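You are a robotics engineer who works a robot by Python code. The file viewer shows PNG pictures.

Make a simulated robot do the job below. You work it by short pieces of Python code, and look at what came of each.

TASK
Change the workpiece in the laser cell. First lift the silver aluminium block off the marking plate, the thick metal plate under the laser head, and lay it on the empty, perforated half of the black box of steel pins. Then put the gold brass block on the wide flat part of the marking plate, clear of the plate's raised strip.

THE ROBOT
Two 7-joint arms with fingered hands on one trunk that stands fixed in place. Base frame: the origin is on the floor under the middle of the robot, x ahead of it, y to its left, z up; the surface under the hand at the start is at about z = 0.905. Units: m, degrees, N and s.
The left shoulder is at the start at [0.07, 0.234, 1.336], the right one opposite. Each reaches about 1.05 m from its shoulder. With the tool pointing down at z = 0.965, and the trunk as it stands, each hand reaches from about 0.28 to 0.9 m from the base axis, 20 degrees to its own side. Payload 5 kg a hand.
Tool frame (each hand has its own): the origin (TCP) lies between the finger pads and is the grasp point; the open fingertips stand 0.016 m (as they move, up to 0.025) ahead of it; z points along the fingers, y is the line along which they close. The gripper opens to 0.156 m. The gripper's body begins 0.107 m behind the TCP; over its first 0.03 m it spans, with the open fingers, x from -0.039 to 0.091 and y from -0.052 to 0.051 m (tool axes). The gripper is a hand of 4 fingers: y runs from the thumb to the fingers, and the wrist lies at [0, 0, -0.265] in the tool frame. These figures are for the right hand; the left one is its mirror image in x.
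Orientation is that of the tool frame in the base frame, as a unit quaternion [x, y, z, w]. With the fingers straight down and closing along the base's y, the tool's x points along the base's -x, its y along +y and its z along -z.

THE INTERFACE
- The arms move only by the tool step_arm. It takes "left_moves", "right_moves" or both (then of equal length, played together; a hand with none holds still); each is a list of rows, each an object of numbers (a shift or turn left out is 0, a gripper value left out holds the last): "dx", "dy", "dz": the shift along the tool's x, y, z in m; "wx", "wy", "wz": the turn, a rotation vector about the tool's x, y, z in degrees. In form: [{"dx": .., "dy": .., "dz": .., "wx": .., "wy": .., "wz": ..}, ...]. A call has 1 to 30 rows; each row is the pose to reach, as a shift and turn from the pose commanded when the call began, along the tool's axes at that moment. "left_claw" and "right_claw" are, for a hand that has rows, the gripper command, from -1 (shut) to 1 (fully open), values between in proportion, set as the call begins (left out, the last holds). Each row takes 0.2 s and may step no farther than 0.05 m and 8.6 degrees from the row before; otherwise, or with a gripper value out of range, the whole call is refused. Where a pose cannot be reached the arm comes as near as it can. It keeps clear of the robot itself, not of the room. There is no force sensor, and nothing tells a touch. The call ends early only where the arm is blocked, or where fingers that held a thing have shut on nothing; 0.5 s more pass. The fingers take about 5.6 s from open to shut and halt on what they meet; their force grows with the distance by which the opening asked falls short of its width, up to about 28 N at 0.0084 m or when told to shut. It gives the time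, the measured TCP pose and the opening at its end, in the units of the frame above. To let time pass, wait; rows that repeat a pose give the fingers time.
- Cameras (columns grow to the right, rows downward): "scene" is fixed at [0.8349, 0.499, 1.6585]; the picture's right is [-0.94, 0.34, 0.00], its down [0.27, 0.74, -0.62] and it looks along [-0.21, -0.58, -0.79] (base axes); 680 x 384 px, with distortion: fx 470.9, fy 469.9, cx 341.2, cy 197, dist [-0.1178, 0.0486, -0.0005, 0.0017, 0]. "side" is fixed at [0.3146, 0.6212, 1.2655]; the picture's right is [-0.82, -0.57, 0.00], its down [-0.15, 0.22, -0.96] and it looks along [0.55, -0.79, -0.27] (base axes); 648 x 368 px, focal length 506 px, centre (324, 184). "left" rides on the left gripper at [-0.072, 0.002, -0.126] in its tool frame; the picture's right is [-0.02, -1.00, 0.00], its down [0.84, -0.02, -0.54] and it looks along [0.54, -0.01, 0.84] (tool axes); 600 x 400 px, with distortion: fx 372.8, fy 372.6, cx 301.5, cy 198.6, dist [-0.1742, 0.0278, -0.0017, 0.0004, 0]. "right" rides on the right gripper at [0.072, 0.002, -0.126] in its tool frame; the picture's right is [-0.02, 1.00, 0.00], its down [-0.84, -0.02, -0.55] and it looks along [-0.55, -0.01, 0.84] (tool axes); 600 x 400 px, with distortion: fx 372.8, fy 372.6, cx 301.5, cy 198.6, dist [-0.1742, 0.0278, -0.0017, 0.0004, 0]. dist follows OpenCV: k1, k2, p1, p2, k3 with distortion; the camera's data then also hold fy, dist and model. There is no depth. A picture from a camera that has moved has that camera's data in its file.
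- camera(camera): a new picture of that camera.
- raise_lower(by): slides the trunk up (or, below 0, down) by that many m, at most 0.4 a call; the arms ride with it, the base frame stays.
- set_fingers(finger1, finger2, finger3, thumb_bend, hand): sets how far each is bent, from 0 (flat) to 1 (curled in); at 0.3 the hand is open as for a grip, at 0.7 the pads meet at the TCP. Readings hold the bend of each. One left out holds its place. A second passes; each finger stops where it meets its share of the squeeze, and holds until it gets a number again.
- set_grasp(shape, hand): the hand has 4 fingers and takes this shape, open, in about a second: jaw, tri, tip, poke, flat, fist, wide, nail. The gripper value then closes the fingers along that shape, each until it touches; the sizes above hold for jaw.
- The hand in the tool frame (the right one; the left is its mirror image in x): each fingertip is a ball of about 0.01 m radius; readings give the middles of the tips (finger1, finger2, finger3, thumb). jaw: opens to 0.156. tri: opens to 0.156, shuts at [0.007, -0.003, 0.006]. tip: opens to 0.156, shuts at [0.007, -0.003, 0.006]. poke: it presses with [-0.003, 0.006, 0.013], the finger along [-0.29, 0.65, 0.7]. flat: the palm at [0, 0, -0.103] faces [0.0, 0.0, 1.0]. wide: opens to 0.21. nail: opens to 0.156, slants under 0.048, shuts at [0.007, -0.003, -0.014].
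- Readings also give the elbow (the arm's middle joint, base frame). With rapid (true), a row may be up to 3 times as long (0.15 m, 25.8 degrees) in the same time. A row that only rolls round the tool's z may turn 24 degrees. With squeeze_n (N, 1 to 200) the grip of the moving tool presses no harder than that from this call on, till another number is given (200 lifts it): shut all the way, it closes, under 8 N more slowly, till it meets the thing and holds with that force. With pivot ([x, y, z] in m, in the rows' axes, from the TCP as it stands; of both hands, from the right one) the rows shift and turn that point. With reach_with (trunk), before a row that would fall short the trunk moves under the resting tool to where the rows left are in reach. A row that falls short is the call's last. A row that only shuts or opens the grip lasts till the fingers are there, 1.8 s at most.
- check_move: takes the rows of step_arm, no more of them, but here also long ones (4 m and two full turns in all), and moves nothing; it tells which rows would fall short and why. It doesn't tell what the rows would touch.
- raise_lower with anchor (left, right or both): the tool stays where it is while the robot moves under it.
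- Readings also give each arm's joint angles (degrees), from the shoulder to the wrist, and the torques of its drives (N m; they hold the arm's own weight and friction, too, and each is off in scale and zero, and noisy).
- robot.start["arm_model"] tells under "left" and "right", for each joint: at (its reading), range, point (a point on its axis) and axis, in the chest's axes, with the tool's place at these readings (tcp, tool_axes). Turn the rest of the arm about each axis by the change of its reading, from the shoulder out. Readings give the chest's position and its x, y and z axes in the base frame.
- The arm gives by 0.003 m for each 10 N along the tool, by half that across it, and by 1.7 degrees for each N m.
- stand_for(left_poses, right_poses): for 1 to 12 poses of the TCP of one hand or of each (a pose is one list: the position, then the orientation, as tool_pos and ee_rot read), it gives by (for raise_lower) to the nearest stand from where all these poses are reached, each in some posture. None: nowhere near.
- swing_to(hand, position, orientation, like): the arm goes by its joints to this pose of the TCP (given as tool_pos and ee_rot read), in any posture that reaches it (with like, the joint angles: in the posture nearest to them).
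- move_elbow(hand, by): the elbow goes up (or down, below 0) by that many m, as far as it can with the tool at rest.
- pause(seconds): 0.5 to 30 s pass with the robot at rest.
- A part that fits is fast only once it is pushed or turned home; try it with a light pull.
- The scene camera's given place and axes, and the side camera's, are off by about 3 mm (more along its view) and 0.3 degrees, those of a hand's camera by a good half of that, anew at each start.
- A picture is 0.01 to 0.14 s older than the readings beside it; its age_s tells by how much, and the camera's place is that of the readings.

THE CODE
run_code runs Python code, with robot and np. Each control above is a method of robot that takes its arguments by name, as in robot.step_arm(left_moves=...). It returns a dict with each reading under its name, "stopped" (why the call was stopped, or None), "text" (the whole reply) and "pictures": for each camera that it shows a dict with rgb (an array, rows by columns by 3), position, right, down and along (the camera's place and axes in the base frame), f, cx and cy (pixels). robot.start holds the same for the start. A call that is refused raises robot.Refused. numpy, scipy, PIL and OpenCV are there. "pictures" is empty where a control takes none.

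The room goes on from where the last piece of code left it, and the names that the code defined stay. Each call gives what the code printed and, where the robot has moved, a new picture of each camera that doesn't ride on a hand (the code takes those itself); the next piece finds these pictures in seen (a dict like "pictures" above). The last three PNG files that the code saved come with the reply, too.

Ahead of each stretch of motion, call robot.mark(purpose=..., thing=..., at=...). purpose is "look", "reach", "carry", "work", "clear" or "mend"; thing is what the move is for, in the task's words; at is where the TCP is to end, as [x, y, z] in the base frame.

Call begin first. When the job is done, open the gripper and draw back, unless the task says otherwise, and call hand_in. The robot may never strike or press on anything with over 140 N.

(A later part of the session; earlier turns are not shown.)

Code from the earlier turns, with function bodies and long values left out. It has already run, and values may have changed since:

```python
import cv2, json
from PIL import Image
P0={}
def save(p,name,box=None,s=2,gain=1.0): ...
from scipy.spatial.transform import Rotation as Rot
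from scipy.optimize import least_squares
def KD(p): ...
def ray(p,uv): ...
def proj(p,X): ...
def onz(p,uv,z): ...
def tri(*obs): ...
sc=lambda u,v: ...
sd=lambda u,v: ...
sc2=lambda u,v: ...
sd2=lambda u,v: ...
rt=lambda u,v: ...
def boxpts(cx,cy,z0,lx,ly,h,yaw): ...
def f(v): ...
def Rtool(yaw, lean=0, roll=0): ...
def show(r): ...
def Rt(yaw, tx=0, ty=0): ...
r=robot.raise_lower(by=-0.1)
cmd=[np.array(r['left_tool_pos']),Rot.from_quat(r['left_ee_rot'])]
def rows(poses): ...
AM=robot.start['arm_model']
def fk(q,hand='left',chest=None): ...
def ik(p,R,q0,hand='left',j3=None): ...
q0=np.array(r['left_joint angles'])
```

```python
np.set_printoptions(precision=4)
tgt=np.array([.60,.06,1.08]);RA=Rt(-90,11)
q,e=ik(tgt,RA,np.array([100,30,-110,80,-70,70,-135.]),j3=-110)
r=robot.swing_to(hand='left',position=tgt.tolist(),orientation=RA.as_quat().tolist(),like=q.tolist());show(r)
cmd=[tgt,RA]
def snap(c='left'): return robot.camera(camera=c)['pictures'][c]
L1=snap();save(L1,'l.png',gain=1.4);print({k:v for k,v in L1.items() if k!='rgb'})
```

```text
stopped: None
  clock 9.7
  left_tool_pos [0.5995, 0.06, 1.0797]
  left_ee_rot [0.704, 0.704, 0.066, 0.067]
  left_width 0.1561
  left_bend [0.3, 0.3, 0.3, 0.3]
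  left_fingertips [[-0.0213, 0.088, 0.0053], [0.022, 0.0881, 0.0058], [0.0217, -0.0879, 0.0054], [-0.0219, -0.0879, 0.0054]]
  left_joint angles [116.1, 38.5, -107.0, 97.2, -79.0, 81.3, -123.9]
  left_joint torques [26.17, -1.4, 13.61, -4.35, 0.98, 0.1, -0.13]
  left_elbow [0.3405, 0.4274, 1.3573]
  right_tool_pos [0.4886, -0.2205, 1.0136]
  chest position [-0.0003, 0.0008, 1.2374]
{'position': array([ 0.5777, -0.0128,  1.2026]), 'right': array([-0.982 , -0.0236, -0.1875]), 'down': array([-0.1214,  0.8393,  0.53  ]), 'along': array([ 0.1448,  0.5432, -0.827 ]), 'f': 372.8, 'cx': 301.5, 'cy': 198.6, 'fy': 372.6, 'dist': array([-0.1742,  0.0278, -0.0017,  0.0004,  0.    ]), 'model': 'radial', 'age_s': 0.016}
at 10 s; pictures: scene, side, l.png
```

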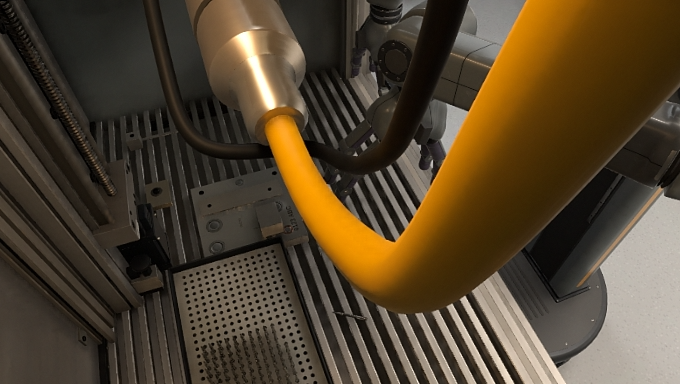

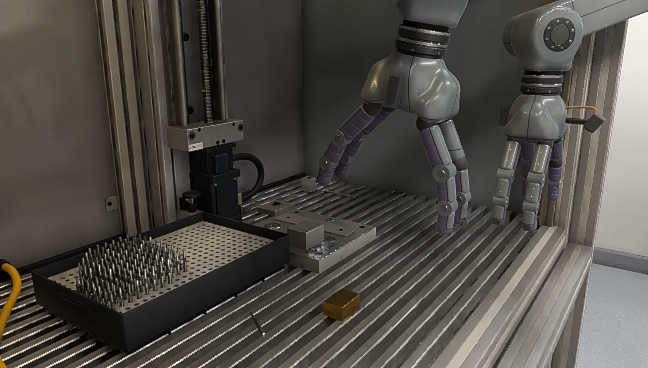

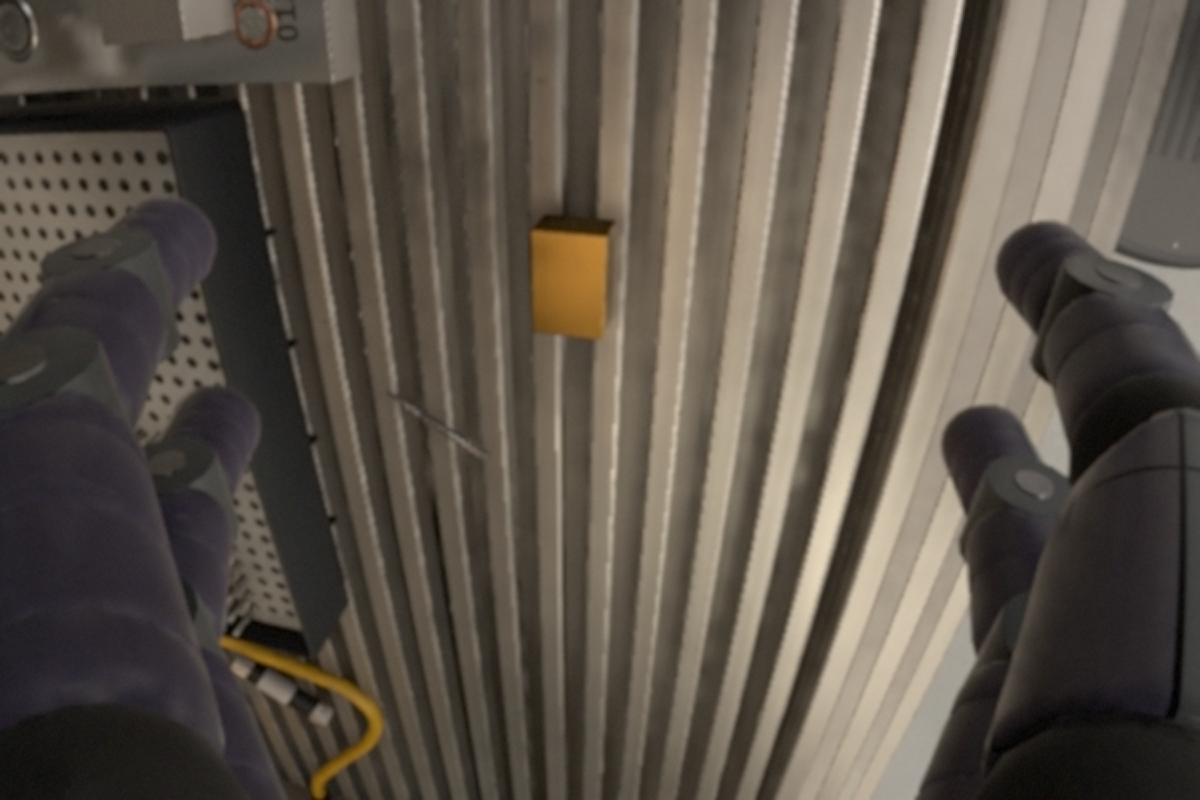

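```python
l1=lambda u,v:(L1,(u/2,v/2))
print('brass top',tri(l1(603,339),sd(783,893)),tri(l1(534,331),sd(652,853)),tri(l1(609,236),sd(906,802)),tri(l1(531,228),sd(785,765)),sep='\n')
print('brass bot',tri(l1(613,220),sd(908,880)))
print('plate corner',tri(l1(331,82),sc(1037,600),sd(622,563)))
print('Al',tri(l1(184,40),sc(857,510),sd(531,372)),tri(l1(106,43),sc(710,550),sd(402,342)))
RB=Rt(-90,6)
print(robot.check_move(left_moves=rows([([.775,-.015,1.03],RA),([.786,-.015,.975],RA),([.786,-.015,1.03],RA),([.848,.115,1.03],RA),([.848,.115,.994],RA),([.83,.115,1.04],RA),([.638,.108,1.0],RB),([.638,.108,.948],RB),([.79,-.02,1.0],RB),([.79,-.02,.97],RB)]))['text'])
```

```text
brass top
(array([0.6238, 0.1307, 0.9414]), [0.0003, 0.0003])
(array([0.6528, 0.1309, 0.9407]), [0.0004, 0.0004])
(array([0.6231, 0.0871, 0.9408]), [0.0001, 0.0001])
(array([0.6524, 0.0863, 0.9403]), [0.001, 0.001])
brass bot (array([0.6238, 0.0863, 0.924 ]), [0.0008, 0.0008])
plate corner (array([0.7286, 0.0332, 0.9437]), [0.0002, 0.0007, 0.0008])
Al (array([0.7681, 0.0121, 0.9738]), [0.0004, 0.0005, 0.0004]) (array([0.8063, 0.0111, 0.9727]), [0.0007, 0.0009, 0.0003])
every row is in reach
left fingertips at the last pose, as now bent (base frame): [[0.878, -0.042, 0.973], [0.878, 0.002, 0.973], [0.703, 0.002, 0.955], [0.703, -0.042, 0.955]]
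at 10 s; pictures: scene, side
```

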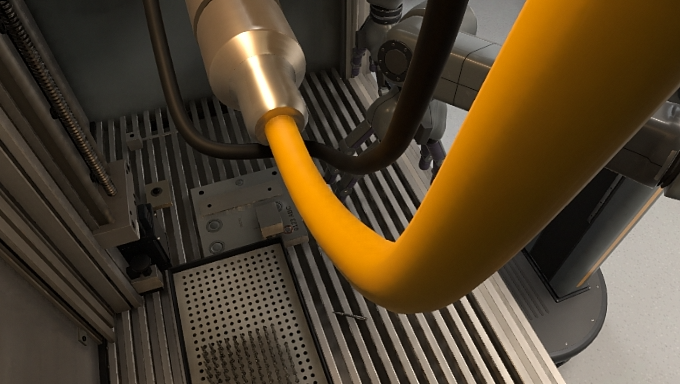

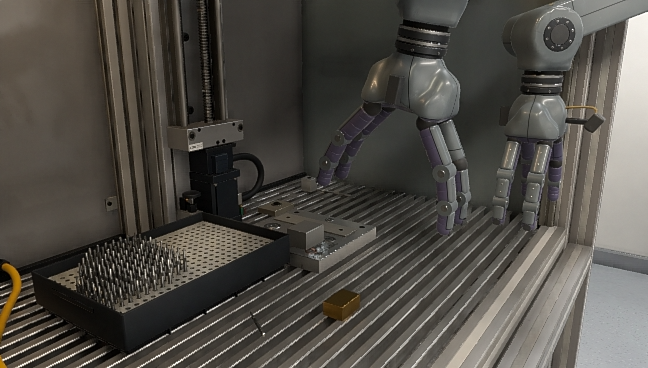

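```python
from scipy.interpolate import BSpline
def path(ctrl,R1,n):
    # smooth curve from the commanded pose, guided by ctrl, eased at both ends
    C=np.array([cmd[0]]+[np.array(c,float) for c in ctrl]);k=min(2,len(C)-1)
    kn=np.r_[[0]*k,np.linspace(0,1,len(C)-k+1),[1]*k];S=BSpline(kn,C,k)(np.linspace(0,1,400))
    L=np.r_[0,np.cumsum(np.linalg.norm(np.diff(S,axis=0),axis=1))];L/=L[-1]
    w=(cmd[1].inv()*R1).as_rotvec();out=[]
    for i in range(1,n+1):
        t=i/n;s=t*t*(3-2*t)
        out.append((np.array([np.interp(s,L,S[:,j]) for j in range(3)]),cmd[1]*Rot.from_rotvec(w*s)))
    return out
def go(poses,**kw):
    global r,cmd
    r=robot.step_arm(left_moves=rows(poses),**kw)
    if r['stopped']: cmd=[np.array(r['left_tool_pos']),Rot.from_quat(r['left_ee_rot'])];print(r['text'])
    else: cmd=[np.array(poses[-1][0]),poses[-1][1]]
    show(r);print(' cmd',cmd[0]);print(' tips',tips())
def tips(): return np.array(r['left_tool_pos'])+Rot.from_quat(r['left_ee_rot']).apply(np.array(r['left_fingertips']))
claw=lambda w:2*w/0.156-1
robot.mark(purpose='reach',thing='silver aluminium block',at=[0.785,-0.0145,0.975])
go(path([[.72,-.0145,1.04],[.777,-.0145,1.02]],RA,15),left_claw=claw(.062))
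L2=snap();save(L2,'l.png',gain=1.4)
S=snap('side');save(S,'s.png',box=(200,0,460,290),s=4,gain=1.3)
```

```text
stopped: None
  clock 13.0
  left_tool_pos [0.7787, -0.0158, 1.0186]
  left_ee_rot [0.704, 0.704, 0.066, 0.066]
  left_width 0.0618
  left_bend [0.54, 0.54, 0.54, 0.54]
  left_fingertips [[-0.0229, 0.0403, 0.0063], [0.0223, 0.0395, 0.006], [0.022, -0.0402, 0.0055], [-0.0216, -0.0413, 0.0064]]
  left_joint angles [102.5, 11.1, -107.3, 50.7, -77.7, 78.0, -141.8]
  left_joint torques [34.7, 1.25, 10.85, -3.74, 1.04, -0.1, -0.14]
  left_elbow [0.4166, 0.2692, 1.3016]
  right_tool_pos [0.4888, -0.2205, 1.0137]
  chest position [0.0015, -0.0004, 1.2352]
 cmd [ 0.777  -0.0145  1.02  ]
 tips [[ 0.8195 -0.0387  1.0199]
 [ 0.8186  0.0065  1.02  ]
 [ 0.7402  0.0062  1.0057]
 [ 0.7393 -0.0374  1.0046]]
at 13 s; pictures: scene, side, l.png, s.png
```

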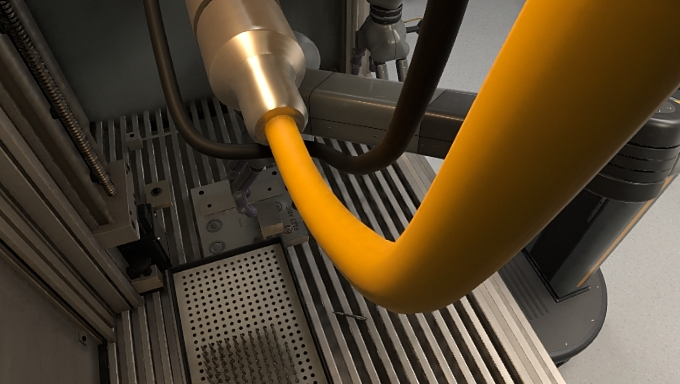

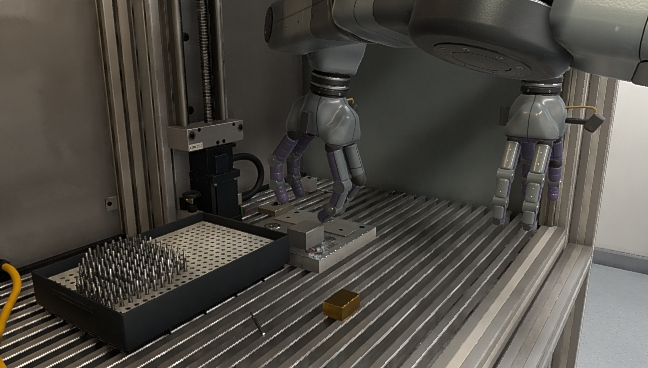

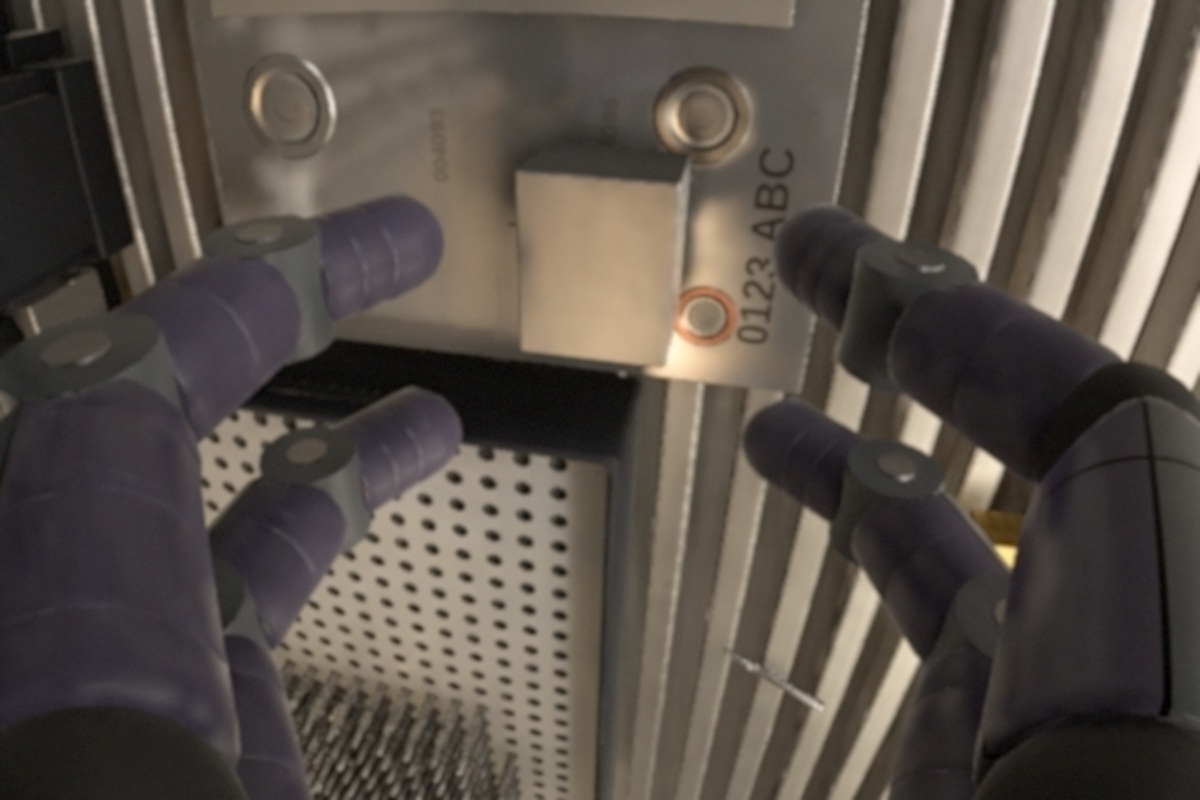

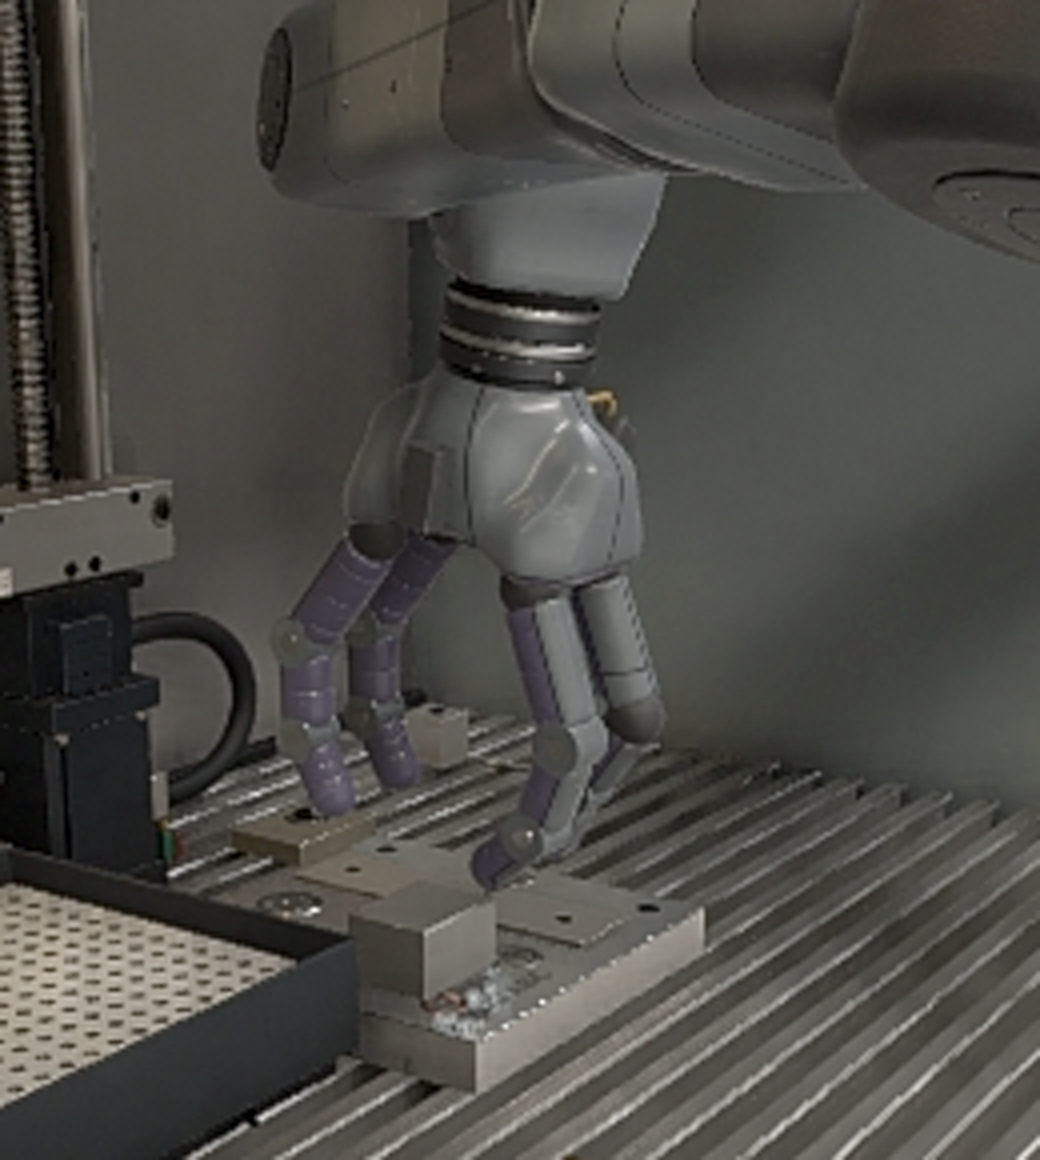

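```python
l2=lambda u,v:(L2,(u/2,v/2))
print(L2['position'])
for a,b,c in [((665,366),(857,510),(531,372)),((521,350),(710,550),(402,342)),((681,183),(803,362),(655,311)),((516,170),(664,400),(528,283))]:
    print(tri(l2(*a),sc(*b),sd(*c)),onz(*l2(*a),.973))
print('ring',tri(l2(706,316),sc(895,556),sd(568,493),l1(254,20)))
print('corner',tri(l2(782,391),l1(331,82),sc(1037,600),sd(622,563)))
print('strip',onz(*l2(791,27),.9465),onz(*l2(213,14),.9465))
print('rim',tri(l2(617,458),sc(840,606),sd(408,380)))
print('hole',tri(l2(560,463),sc(788,709)),tri(l2(559,491),sc(799,748)))
rr=robot.camera(camera='left');print({k:v for k,v in rr.items() if k.startswith('left')})
```

```text
[ 0.7565 -0.0865  1.1423]
(array([0.7687, 0.0116, 0.9736]), [0.001, 0.0004, 0.0006]) [0.7697 0.0124 0.973 ]
(array([0.8072, 0.0112, 0.9735]), [0.0017, 0.0006, 0.0014]) [0.8089 0.0126 0.973 ]
(array([ 0.7686, -0.0379,  0.9741]), [0.001, 0.0009, 0.0011]) [ 0.7692 -0.0366  0.973 ]
(array([ 0.8068, -0.0382,  0.9739]), [0.0017, 0.001, 0.0016]) [ 0.8086 -0.0368  0.973 ]
ring (array([0.7599, 0.0096, 0.9448]), [0.0014, 0.0009, 0.0004, 0.0015])
corner (array([0.7307, 0.0331, 0.9429]), [0.0047, 0.0013, 0.0017, 0.0025])
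strip [ 0.7473 -0.0703  0.9465] [ 0.9071 -0.0718  0.9465]
rim (array([0.7806, 0.041 , 0.9779]), [0.0001, 0.0002, 0.0001])
hole (array([0.8002, 0.0568, 0.964 ]), [0.0003, 0.0003]) (array([0.8006, 0.0684, 0.9638]), [0.0004, 0.0004])
{}
at 13 s; pictures: none, as the robot has not moved
```

```python
GA=np.array([.7874,-.013,.9695])
robot.mark(purpose='reach',thing='silver aluminium block',at=GA.tolist())
go(path([GA],RA,7),left_claw=claw(.054))
go([(GA,RA)],left_claw=-1,squeeze_n=16)
L3=snap();save(L3,'l.png',gain=1.4)
S=snap('side');save(S,'s.png',box=(230,150,400,300),s=6,gain=1.3)
```

```text
stopped: None
  clock 14.9
  left_tool_pos [0.7868, -0.0142, 0.969]
  left_ee_rot [0.704, 0.704, 0.066, 0.066]
  left_width 0.0539
  left_bend [0.56, 0.56, 0.56, 0.56]
  left_fingertips [[-0.0213, 0.0366, 0.0057], [0.022, 0.0363, 0.0063], [0.0217, -0.036, 0.0066], [-0.0222, -0.0367, 0.0059]]
  left_joint angles [98.4, 9.8, -108.2, 48.2, -79.1, 74.5, -142.7]
  left_joint torques [34.47, 0.36, 10.8, -3.57, 1.04, -0.13, -0.11]
  left_elbow [0.4221, 0.2625, 1.2766]
  right_tool_pos [0.4887, -0.2205, 1.0138]
  chest position [0.0014, -0.0003, 1.2352]
 cmd [ 0.7874 -0.013   0.9695]
 tips [[ 0.8238 -0.0355  0.9702]
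 [ 0.8236  0.0078  0.9696]
 [ 0.7527  0.0075  0.9558]
 [ 0.7518 -0.0364  0.9564]]
stopped: None
  clock 16.3
  left_tool_pos [0.7869, -0.014, 0.9687]
  left_ee_rot [0.704, 0.704, 0.066, 0.066]
  left_width 0.0376
  left_bend [0.61, 0.62, 0.61, 0.6]
  left_fingertips [[-0.0222, 0.0273, 0.0061], [0.022, 0.0263, 0.0064], [0.0226, -0.0271, 0.0056], [-0.0217, -0.0264, 0.0058]]
  left_joint angles [98.3, 9.8, -108.2, 48.2, -79.1, 74.5, -142.7]
  left_joint torques [34.93, 0.38, 11.05, -3.45, 1.13, -0.05, -0.15]
  left_elbow [0.4221, 0.2625, 1.2766]
  right_tool_pos [0.4888, -0.2204, 1.0138]
  chest position [0.0015, -0.0003, 1.2352]
 cmd [ 0.7874 -0.013   0.9695]
 tips [[ 0.8149 -0.0362  0.9678]
 [ 0.8139  0.008   0.9673]
 [ 0.7613  0.0086  0.9582]
 [ 0.762  -0.0357  0.9581]]
at 16 s; pictures: scene, side, l.png, s.png
```

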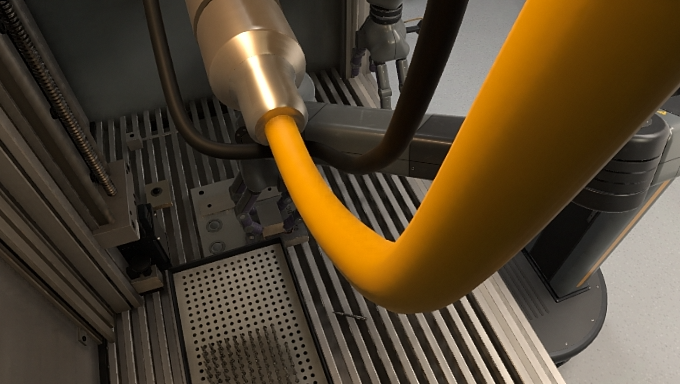

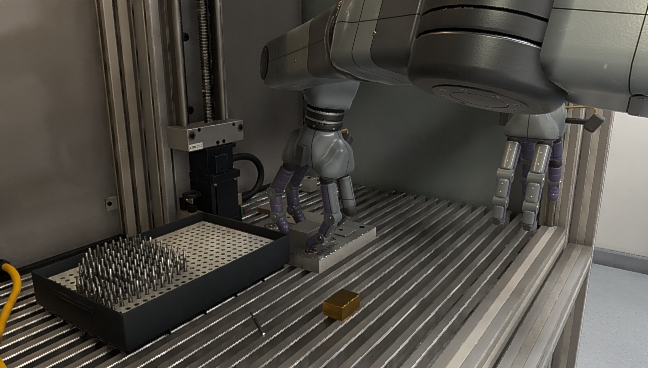

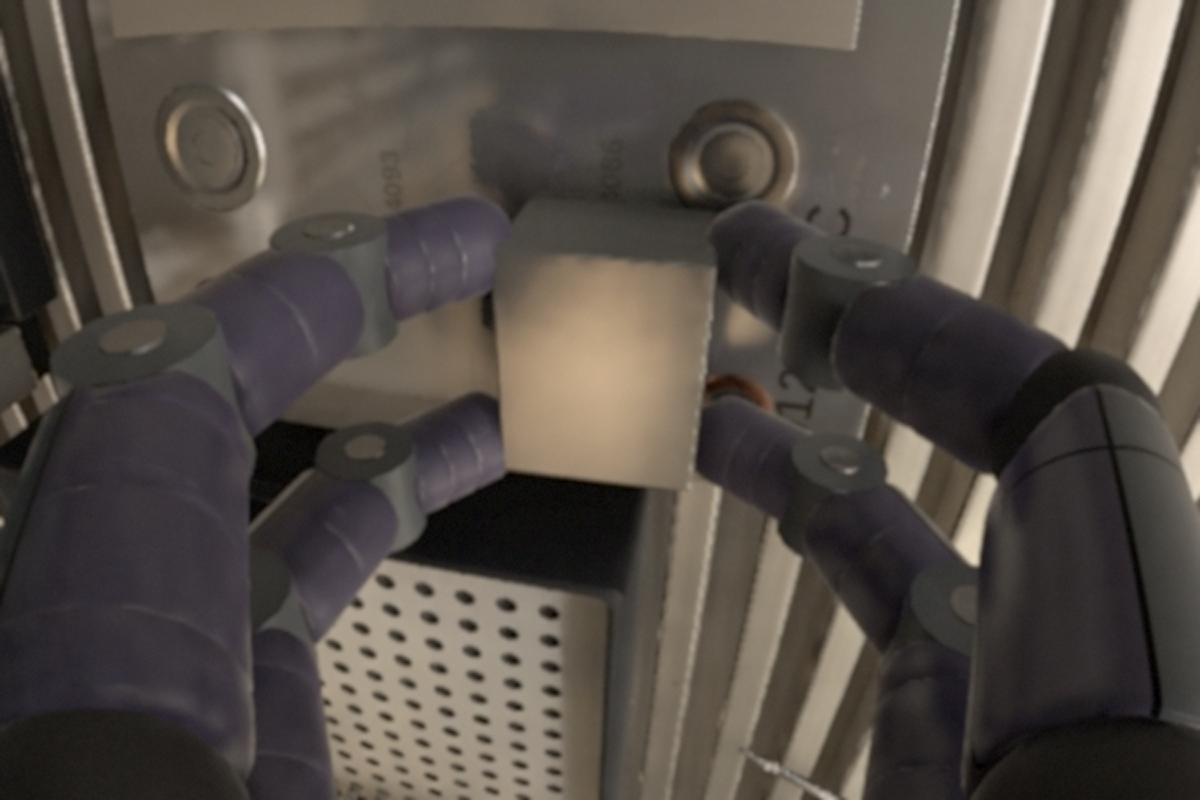

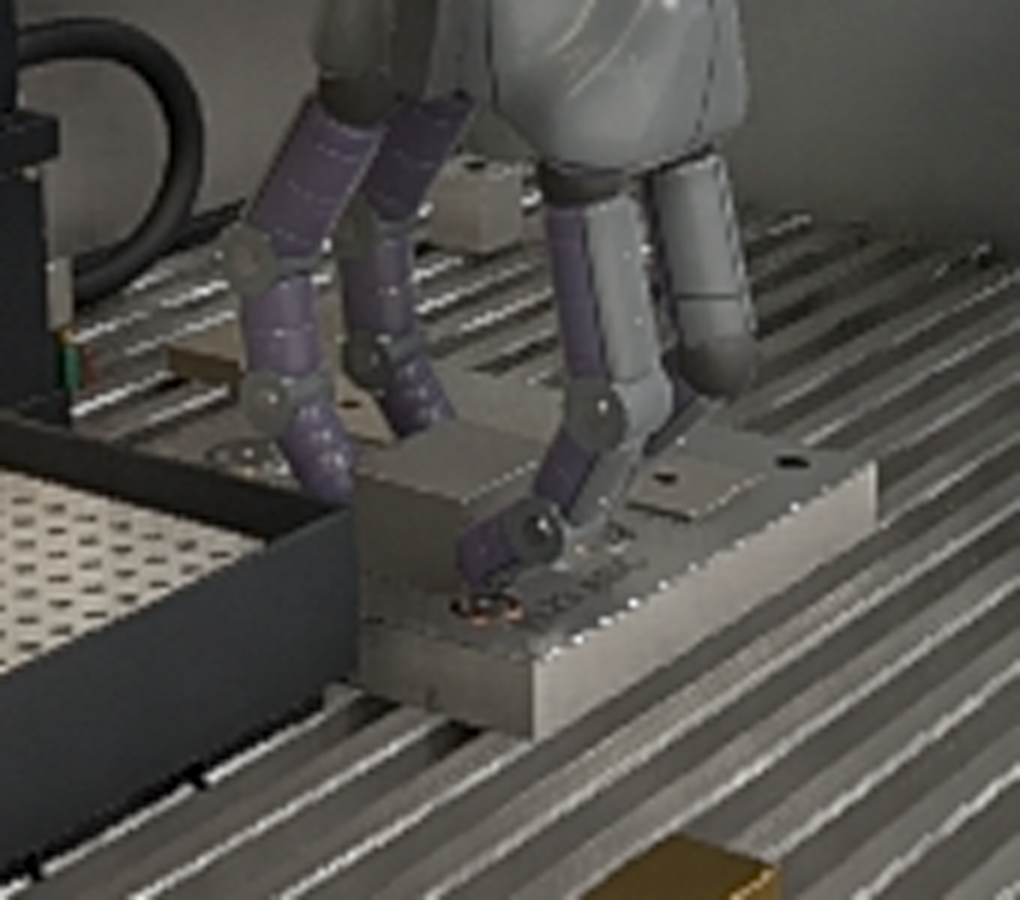

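```python
PA=np.array([.854,.118,.9895])
ps=path([[.7874,-.013,1.028],[.854,.118,1.028],[.854,.118,1.0]],RA,16)
t=robot.check_move(left_moves=rows(ps+[(PA,RA)]))['text'];print(t)
print(np.array([p for p,_ in ps]))
if t.startswith('every'):
    robot.mark(purpose='carry',thing='silver aluminium block',at=PA.tolist())
    ps=path([[.7874,-.013,1.005],[.7874,-.013,1.026],[.854,.118,1.028],[.854,.118,1.0]],RA,16)
    go(ps)
    L4=snap();save(L4,'l.png',gain=1.4)
    S4=snap('side');save(S4,'s.png',box=(130,150,330,310),s=6,gain=1.3)
```

```text
every row is in reach
left fingertips at the last pose, as now bent (base frame): [[0.882, 0.096, 0.989], [0.882, 0.14, 0.989], [0.829, 0.14, 0.978], [0.829, 0.096, 0.978]]
[[ 0.7874 -0.013   0.9717]
 [ 0.7876 -0.0126  0.9778]
 [ 0.7883 -0.0112  0.9872]
 [ 0.7902 -0.0074  0.9987]
 [ 0.7942  0.0003  1.0104]
 [ 0.8002  0.0123  1.0196]
 [ 0.8077  0.027   1.0252]
 [ 0.8158  0.0428  1.0277]
 [ 0.8239  0.0589  1.0279]
 [ 0.8318  0.0744  1.0271]
 [ 0.8392  0.0888  1.0249]
 [ 0.8455  0.1014  1.0211]
 [ 0.8505  0.111   1.0153]
 [ 0.8532  0.1164  1.008 ]
 [ 0.8539  0.1179  1.0022]
 [ 0.854   0.118   1.    ]]
stopped: None
  clock 19.8
  left_tool_pos [0.8545, 0.1183, 0.9991]
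  left_ee_rot [0.704, 0.704, 0.066, 0.066]
  left_width 0.0376
  left_bend [0.61, 0.62, 0.61, 0.6]
  left_fingertips [[-0.0222, 0.0273, 0.0061], [0.022, 0.0263, 0.0064], [0.0226, -0.0271, 0.0056], [-0.0217, -0.0264, 0.0058]]
  left_joint angles [97.1, 14.2, -105.8, 34.4, -78.0, 77.7, -160.6]
  left_joint torques [37.77, -0.34, 9.35, -3.21, 1.2, -0.2, -0.1]
  left_elbow [0.4138, 0.2892, 1.2706]
  right_tool_pos [0.4889, -0.2204, 1.0138]
  chest position [0.0016, -0.0002, 1.2352]
 cmd [0.854 0.118 1.   ]
 tips [[0.8825 0.0961 0.9982]
 [0.8815 0.1403 0.9977]
 [0.8289 0.1409 0.9886]
 [0.8296 0.0966 0.9885]]
at 20 s; pictures: scene, side, l.png, s.png
```

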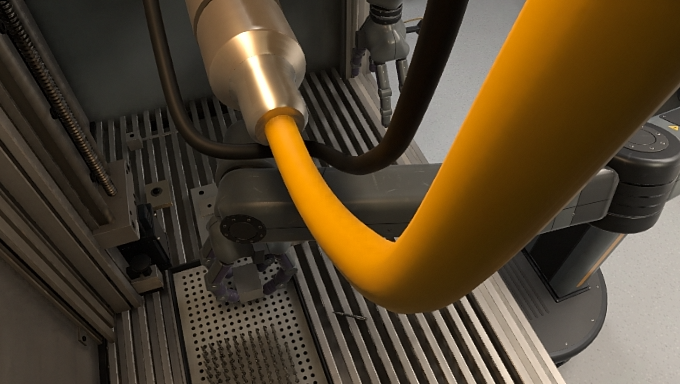

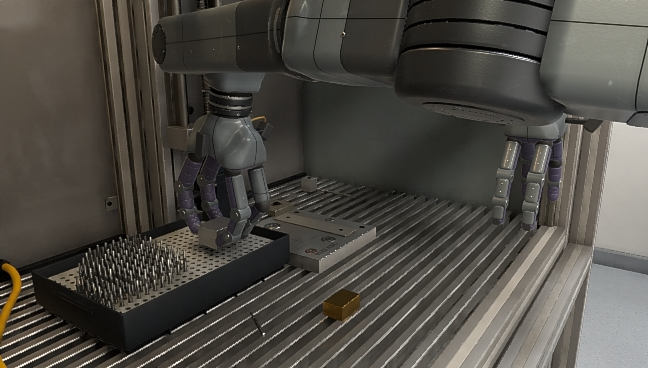

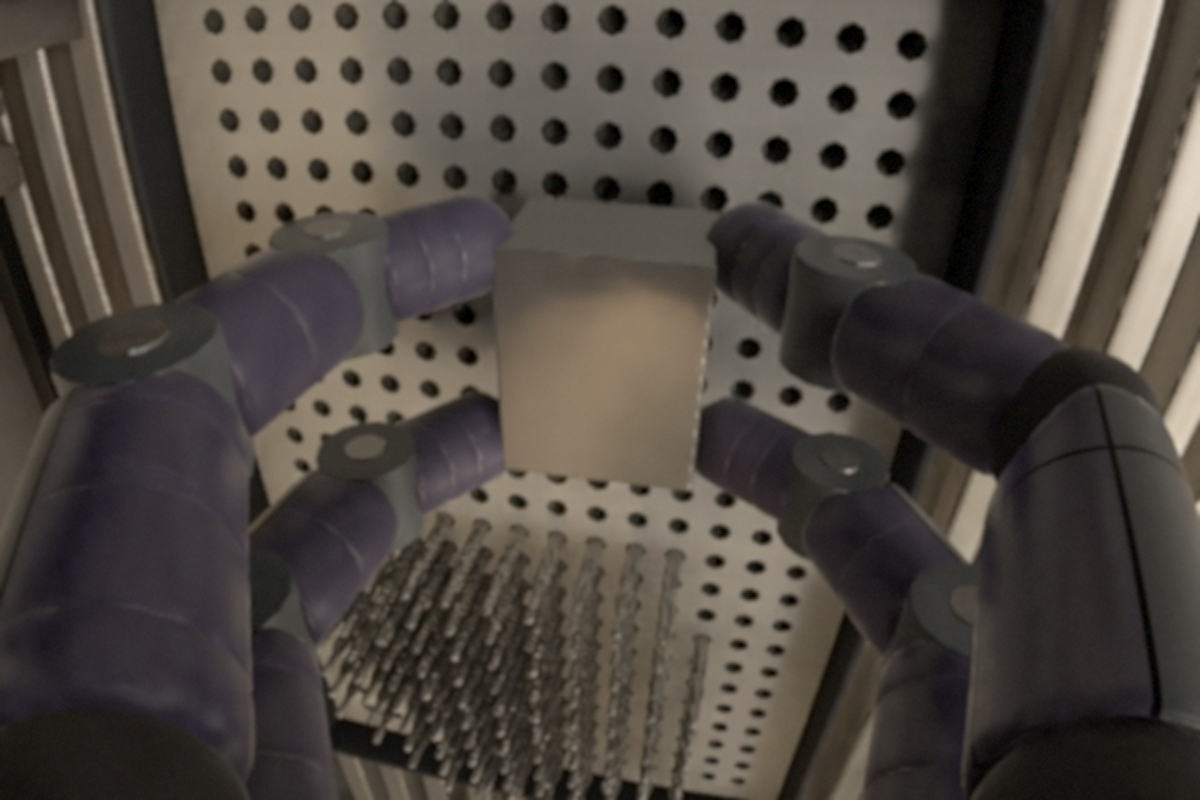

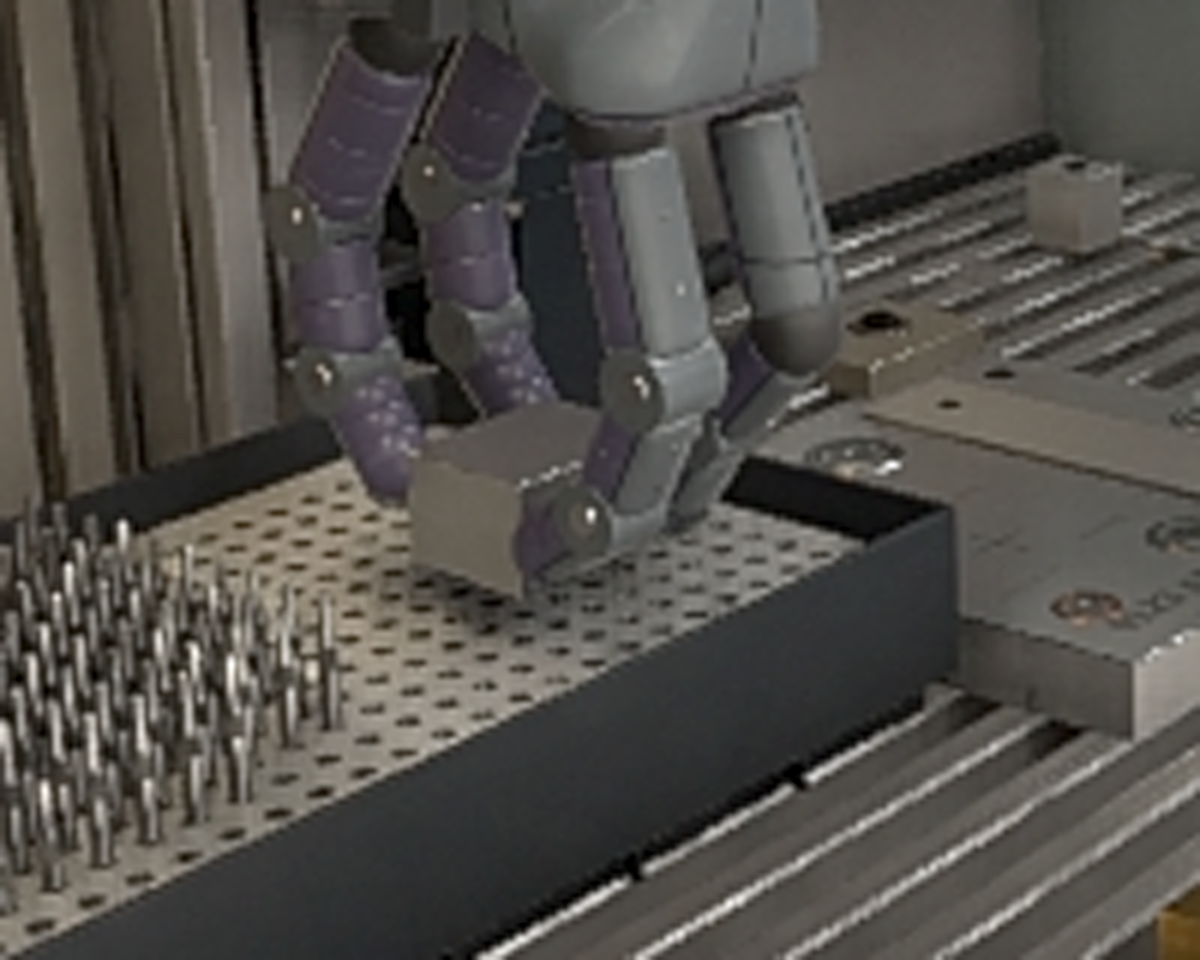

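```python
l3=lambda u,v:(L3,(u/2,v/2));l4=lambda u,v:(L4,(u/2,v/2))
print(tri(l4(912,45),l3(549,613),l2(560,463)),tri(l4(912,45),sc(788,709)))
print(tri(l4(901,104),l3(550,643),l2(559,491)),tri(l4(901,104),sc(799,748)))
print(tri(l4(213,20),sc(168,891)),tri(l4(555,17),sc(505,793)))
print('plate',tri(l3(735,157),l2(703,116)),tri(l3(211,147),sc(381,529),sd(298,322)),tri(l2(289,106),sc(381,529),sd(298,322)))
```

```text
(array([0.8008, 0.0587, 0.9678]), [0.0016, 0.0039, 0.004]) (array([0.8011, 0.0591, 0.9669]), [0.0011, 0.0011])
(array([0.801 , 0.0699, 0.9683]), [0.0017, 0.0041, 0.0041]) (array([0.8013, 0.0705, 0.9666]), [0.0009, 0.0009])
(array([0.9539, 0.0583, 0.9663]), [0.0007, 0.0007]) (array([0.8715, 0.059 , 0.9675]), [0.0002, 0.0002])
plate (array([ 0.7679, -0.0419,  0.9201]), [0.0004, 0.0004]) (array([ 0.8867, -0.0453,  0.9445]), [0.0008, 0.0009, 0.001]) (array([ 0.8866, -0.0452,  0.9445]), [0.0007, 0.001, 0.0009])
at 20 s; pictures: none, as the robot has not moved
```

```python
s4=lambda u,v:(P0['side'],(130+u/6,150+v/6))
pts=dict(
h1=[sc(800,161),sd(925,329),rt(759,596)],h2=[sc(290,298),sd(466,226),rt(736,734)],
sh1=[sc(767,274),sd(777,348),rt(821,619)],sh2=[sc(346,389),sd(406,262),rt(793,727)],
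pc=[sc(1037,600),sd(622,563),l1(331,82)],
a1=[sc(857,510),sd(531,372),l1(184,40),l2(665,366),l3(688,490)],a2=[sc(710,550),sd(402,342),l1(106,43),l2(521,350),l3(505,470)],
a3=[sc(803,362),sd(655,311),l2(681,183),l3(716,266)],a4=[sc(664,400),sd(528,283),l2(516,170),l3(496,250)],
ring=[l2(706,316),sc(895,556),s4(1088,607),l1(254,20)],
scr=[l3(211,147),l2(289,106),sc(381,529),sd(298,322),rt(855,718)],
scr2=[l3(735,157),l2(703,116)],
st=[l3(855,50),l2(791,27),sd(808,392),rt(856,596)],
rim=[l2(617,458),sc(840,606),sd(408,380),l3(622,593)],
o1=[l4(912,45),l3(549,613),l2(560,463),sc(788,709),l1(164,157)],
o2=[l4(901,104),l3(550,643),l2(559,491),sc(799,748),l1(170,186)],
o3=[l4(851,38),l3(506,605),l2(524,459),sc(741,723),l1(141,157)],
o4=[l4(213,20),sc(168,891)],o5=[l4(555,17),sc(505,793)],
b1=[l1(603,339),sd(783,893)],b2=[l1(534,331),sd(652,853)],b3=[l1(609,236),sd(906,802)],b4=[l1(531,228),sd(785,765)],
pb=[sc(1037,640),sd(622,650)],
pin1=[sc2(668,624),sd2(502,624),l1(390,395),l2(726,650)],pin2=[sc2(732,638),sd2(528,670),l1(488,458),l2(821,707)])
views=[P0['scene'],P0['side'],P0['right'],L1,L2,L3,L4];grp=[0,1,2,3,3,3,3];sv=[1e-5,1e-5,1e-5,.0006,.0015,.0005,.0008]
def adj(p,c,t=np.zeros(3)):
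    A=np.stack([p['right'],p['down'],p['along']],1);B=A@Rot.from_rotvec(c[3:]).as_matrix()
    q=dict(p);q.update(position=p['position']+A@c[:3]+t,right=B[:,0],down=B[:,1],along=B[:,2]);return q
names=list(pts);X0=np.array([tri(*pts[n])[0] for n in names]);X0[names.index('scr2')]=[.76,-.045,.944]
def f(v):
    C=v[:24].reshape(4,6);T=v[24:45].reshape(7,3);X=v[45:].reshape(-1,3)
    V={id(p):adj(p,C[g],t) for p,g,t in zip(views,grp,T)}
    e=[(proj(V[id(p)],x)[0]-np.array(uv))/.6 for n,x in zip(names,X) for p,uv in pts[n]]
    e+=[C[i]/(np.array([.003,.003,.005,.005,.005,.005])*(1 if i<2 else .6)) for i in range(4)]+[T[i]/sv[i] for i in range(7)]
    g=lambda n:X[names.index(n),2]
    e.append(np.array([g(n)-g('h1') for n in('h2','pc','ring','scr','scr2')]+[g(n)-g('o1') for n in('o2','o3','o4','o5')])/.0005)
    return np.concatenate(e)
s=least_squares(f,np.r_[np.zeros(45),X0.ravel()],loss='soft_l1',x_scale=.001)
CAL=s.x[:24].reshape(4,6);print(CAL,s.x[24:45].reshape(7,3),np.abs(s.fun).max(),s.fun.std())
XX=dict(zip(names,s.x[45:].reshape(-1,3)))
for n in names:print(n,XX[n])
```

```text
[[-0.0005 -0.0002 -0.0011 -0.0011 -0.0008 -0.0031]
 [-0.0014  0.0002  0.0006  0.0006 -0.      0.0021]
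 [ 0.001  -0.0011 -0.0032  0.0001  0.0015 -0.0002]
 [-0.0005 -0.0014 -0.0009  0.0011 -0.0009 -0.0053]] [[ 0.     -0.      0.    ]
 [ 0.      0.     -0.    ]
 [-0.      0.      0.    ]
 [ 0.0006  0.0002  0.0004]
 [-0.0008 -0.0007  0.0018]
 [ 0.0001 -0.0001 -0.0011]
 [-0.0011 -0.      0.0002]] 19.808371913797867 2.404629091498493
h1 [ 0.7495 -0.1325  0.9438]
h2 [ 0.899  -0.1324  0.9439]
sh1 [ 0.7693 -0.0923  0.9472]
sh2 [ 0.8891 -0.0925  0.9468]
pc [0.731  0.0322 0.9438]
a1 [0.7699 0.0109 0.9726]
a2 [0.8084 0.011  0.9735]
a3 [ 0.7694 -0.0389  0.9728]
a4 [ 0.808  -0.0384  0.9734]
ring [0.7614 0.0089 0.9439]
scr [ 0.8888 -0.0461  0.9436]
scr2 [ 0.7681 -0.0502  0.9437]
st [ 0.7488 -0.073   0.9465]
rim [0.7814 0.0408 0.9759]
o1 [0.8014 0.0575 0.9632]
o2 [0.8016 0.0692 0.9633]
o3 [0.8134 0.0575 0.9631]
o4 [0.9561 0.0574 0.9632]
o5 [0.8728 0.0575 0.9632]
b1 [0.626  0.1298 0.9406]
b2 [0.655  0.1301 0.94  ]
b3 [0.6252 0.0859 0.9399]
b4 [0.6553 0.0856 0.9395]
pb [0.7308 0.0323 0.9225]
pin1 [0.7345 0.1828 0.9239]
pin2 [0.6854 0.2136 0.9238]
at 20 s; pictures: none, as the robot has not moved
```

```python
vn={id(p):n for p,n in zip(views,['sc','sd','rt','L1','L2','L3','L4'])}
def rep():
    i=0
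    for n in names:
        for p,uv in pts[n]:
            e=s.fun[i:i+2]*.6;i+=2
            if np.abs(e).max()>1.5:print(n,vn[id(p)],e.round(1))
rep()
def draw(p,Xs,name):
    im=cv2.resize(p['rgb'],None,fx=2,fy=2,interpolation=cv2.INTER_CUBIC);im=(255*(im/255.)**(1/1.5)).astype(np.uint8)
    for u in proj(adj(p,CAL[3]),np.array(Xs)):
        if np.abs(u).max()<2000: cv2.drawMarker(im,tuple(int(a) for a in u*2),(0,255,0),0,12,1)
    Image.fromarray(im).save(name)
draw(L3,list(XX.values()),'l3.png');draw(L2,list(XX.values()),'l2.png');print(L3['position'],L4['position'])
```

```text
a1 L1 [ 2.3 -1.2]
a2 L2 [1.7 0.3]
a4 L2 [2.7 0.9]
scr2 L2 [-1.2 -3.1]
st L2 [-2.3 -0.3]
rim sd [0.6 1.5]
o1 L3 [  1.2 -11.8]
o2 L3 [  0.7 -11.9]
o2 L2 [-0.   1.6]
o3 L3 [  0.5 -11.7]
[ 0.7661 -0.0859  1.0924] [0.8328 0.0454 1.1223]
at 20 s; pictures: l3.png, l2.png
```

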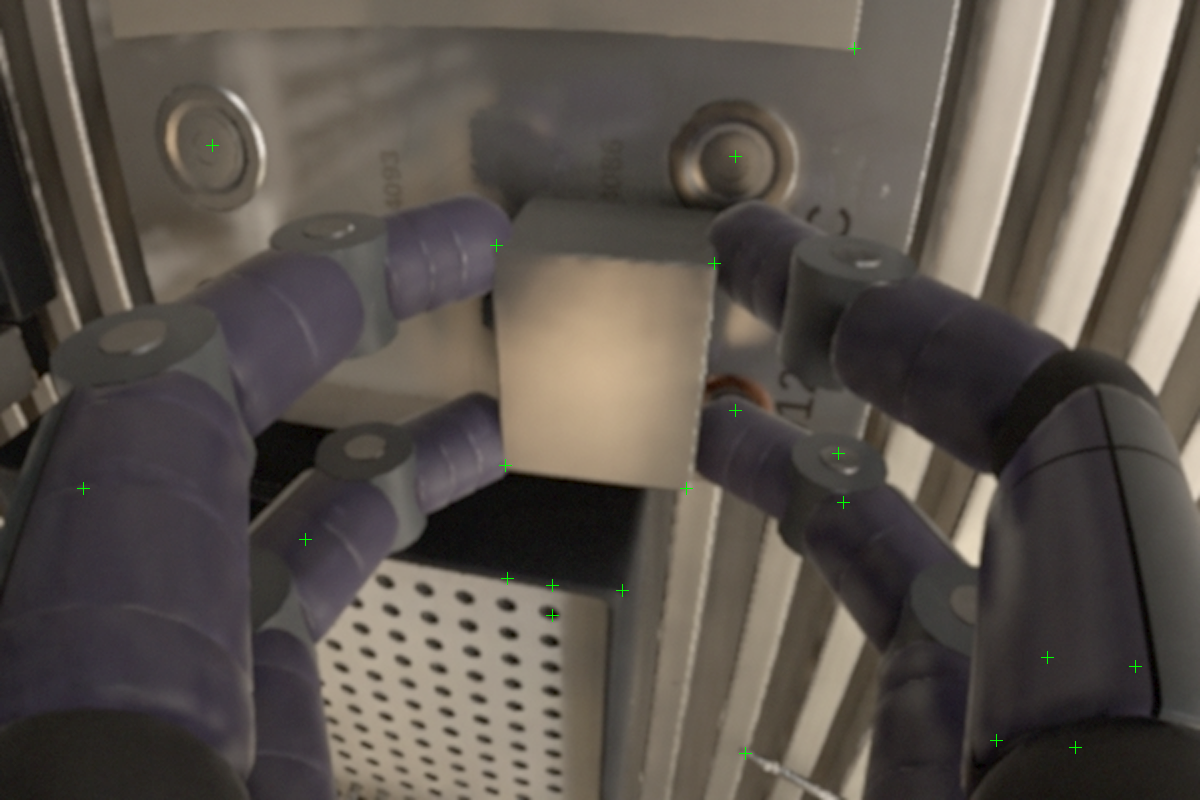

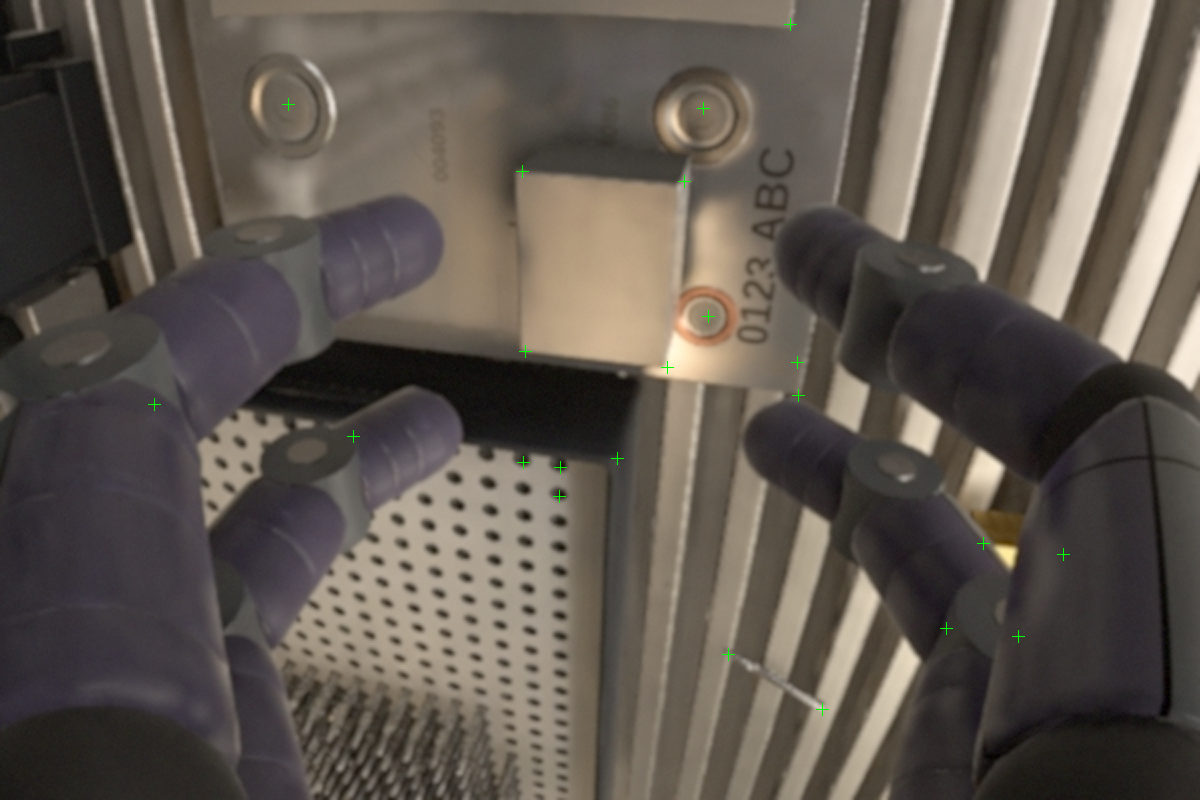

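```python
pts['o1']=[l4(912,45),l2(560,463),sc(788,709),l1(164,157)]
pts['o2']=[l4(901,104),l3(549,613),l2(559,491),sc(799,748),l1(170,186)]
pts['o3']=[l4(851,38),l2(524,459),sc(741,723),l1(141,157)]
pts['scr2']=[l3(735,157)]
s=least_squares(f,s.x,loss='soft_l1',x_scale=.001);rep()
CAL=s.x[:24].reshape(4,6);XX=dict(zip(names,s.x[45:].reshape(-1,3)));print(CAL,s.x[24:45].reshape(7,3))
for n in names:print(n,XX[n])
dz=XX['o5'][2]-XX['ring'][2];print('dz',dz)
assert .018<dz<.024
PA=np.array([.854,.118,GA[2]+dz-.0007])
robot.mark(purpose='carry',thing='silver aluminium block',at=PA.tolist())
go(path([PA],RA,4))
L5=snap();save(L5,'l.png',gain=1.4)
S=snap('side');save(S,'s.png',box=(130,150,330,310),s=6,gain=1.3)
```

```text
a1 L1 [ 1.7 -0.8]
a2 L3 [-0.  -1.7]
a4 L2 [1.7 1.2]
st L2 [-2.2 -0.6]
o2 L3 [ 2.1 -0.1]
[[-0.0005 -0.     -0.0027 -0.0009 -0.0006 -0.0037]
 [-0.0013  0.0003 -0.0004  0.0006 -0.0001  0.0019]
 [ 0.0009 -0.0012 -0.0034  0.0001  0.0014 -0.0002]
 [-0.0006 -0.0019 -0.001  -0.0002 -0.0004 -0.0035]] [[ 0.      0.      0.    ]
 [ 0.      0.     -0.    ]
 [-0.      0.      0.    ]
 [ 0.0006  0.0002  0.0003]
 [-0.0008 -0.0004  0.0012]
 [ 0.     -0.0001 -0.0003]
 [-0.0008 -0.0002 -0.0001]]
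h1 [ 0.7495 -0.1326  0.9436]
h2 [ 0.8993 -0.1325  0.9437]
sh1 [ 0.7693 -0.0924  0.947 ]
sh2 [ 0.8893 -0.0926  0.9466]
pc [0.7308 0.032  0.9435]
a1 [0.7698 0.0108 0.9726]
a2 [0.8087 0.011  0.973 ]
a3 [ 0.7694 -0.0389  0.9727]
a4 [ 0.8082 -0.0384  0.9734]
ring [0.7612 0.0088 0.9436]
scr [ 0.8889 -0.0462  0.9435]
scr2 [ 0.7683 -0.0504  0.9436]
st [ 0.7486 -0.073   0.9464]
rim [0.7815 0.0408 0.9761]
o1 [0.8014 0.0572 0.9617]
o2 [0.8017 0.069  0.9618]
o3 [0.8135 0.0573 0.9617]
o4 [0.957  0.057  0.9617]
o5 [0.8733 0.0572 0.9617]
b1 [0.6259 0.1298 0.9402]
b2 [0.655  0.13   0.9396]
b3 [0.6251 0.0859 0.9396]
b4 [0.6552 0.0854 0.9391]
pb [0.7307 0.0324 0.9222]
pin1 [0.7346 0.1829 0.9234]
pin2 [0.6855 0.2138 0.9235]
dz 0.018104889235445287
stopped: None
  clock 20.9
  left_tool_pos [0.8547, 0.1173, 0.9874]
  left_ee_rot [0.704, 0.704, 0.066, 0.066]
  left_width 0.0376
  left_bend [0.61, 0.62, 0.61, 0.6]
  left_fingertips [[-0.0222, 0.0273, 0.0061], [0.022, 0.0263, 0.0064], [0.0226, -0.0271, 0.0056], [-0.0217, -0.0264, 0.0058]]
  left_joint angles [96.3, 14.3, -105.9, 34.6, -78.3, 76.8, -160.5]
  left_joint torques [34.58, -1.29, 8.92, -2.93, 1.22, 0.02, -0.21]
  left_elbow [0.414, 0.2896, 1.264]
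  right_tool_pos [0.4884, -0.2204, 1.014]
  chest position [0.001, -0.0003, 1.2353]
 cmd [0.854  0.118  0.9869]
 tips [[0.8827 0.0951 0.9865]
 [0.8817 0.1393 0.986 ]
 [0.8291 0.1399 0.9769]
 [0.8298 0.0956 0.9768]]
at 21 s; pictures: scene, side, l.png, s.png
```

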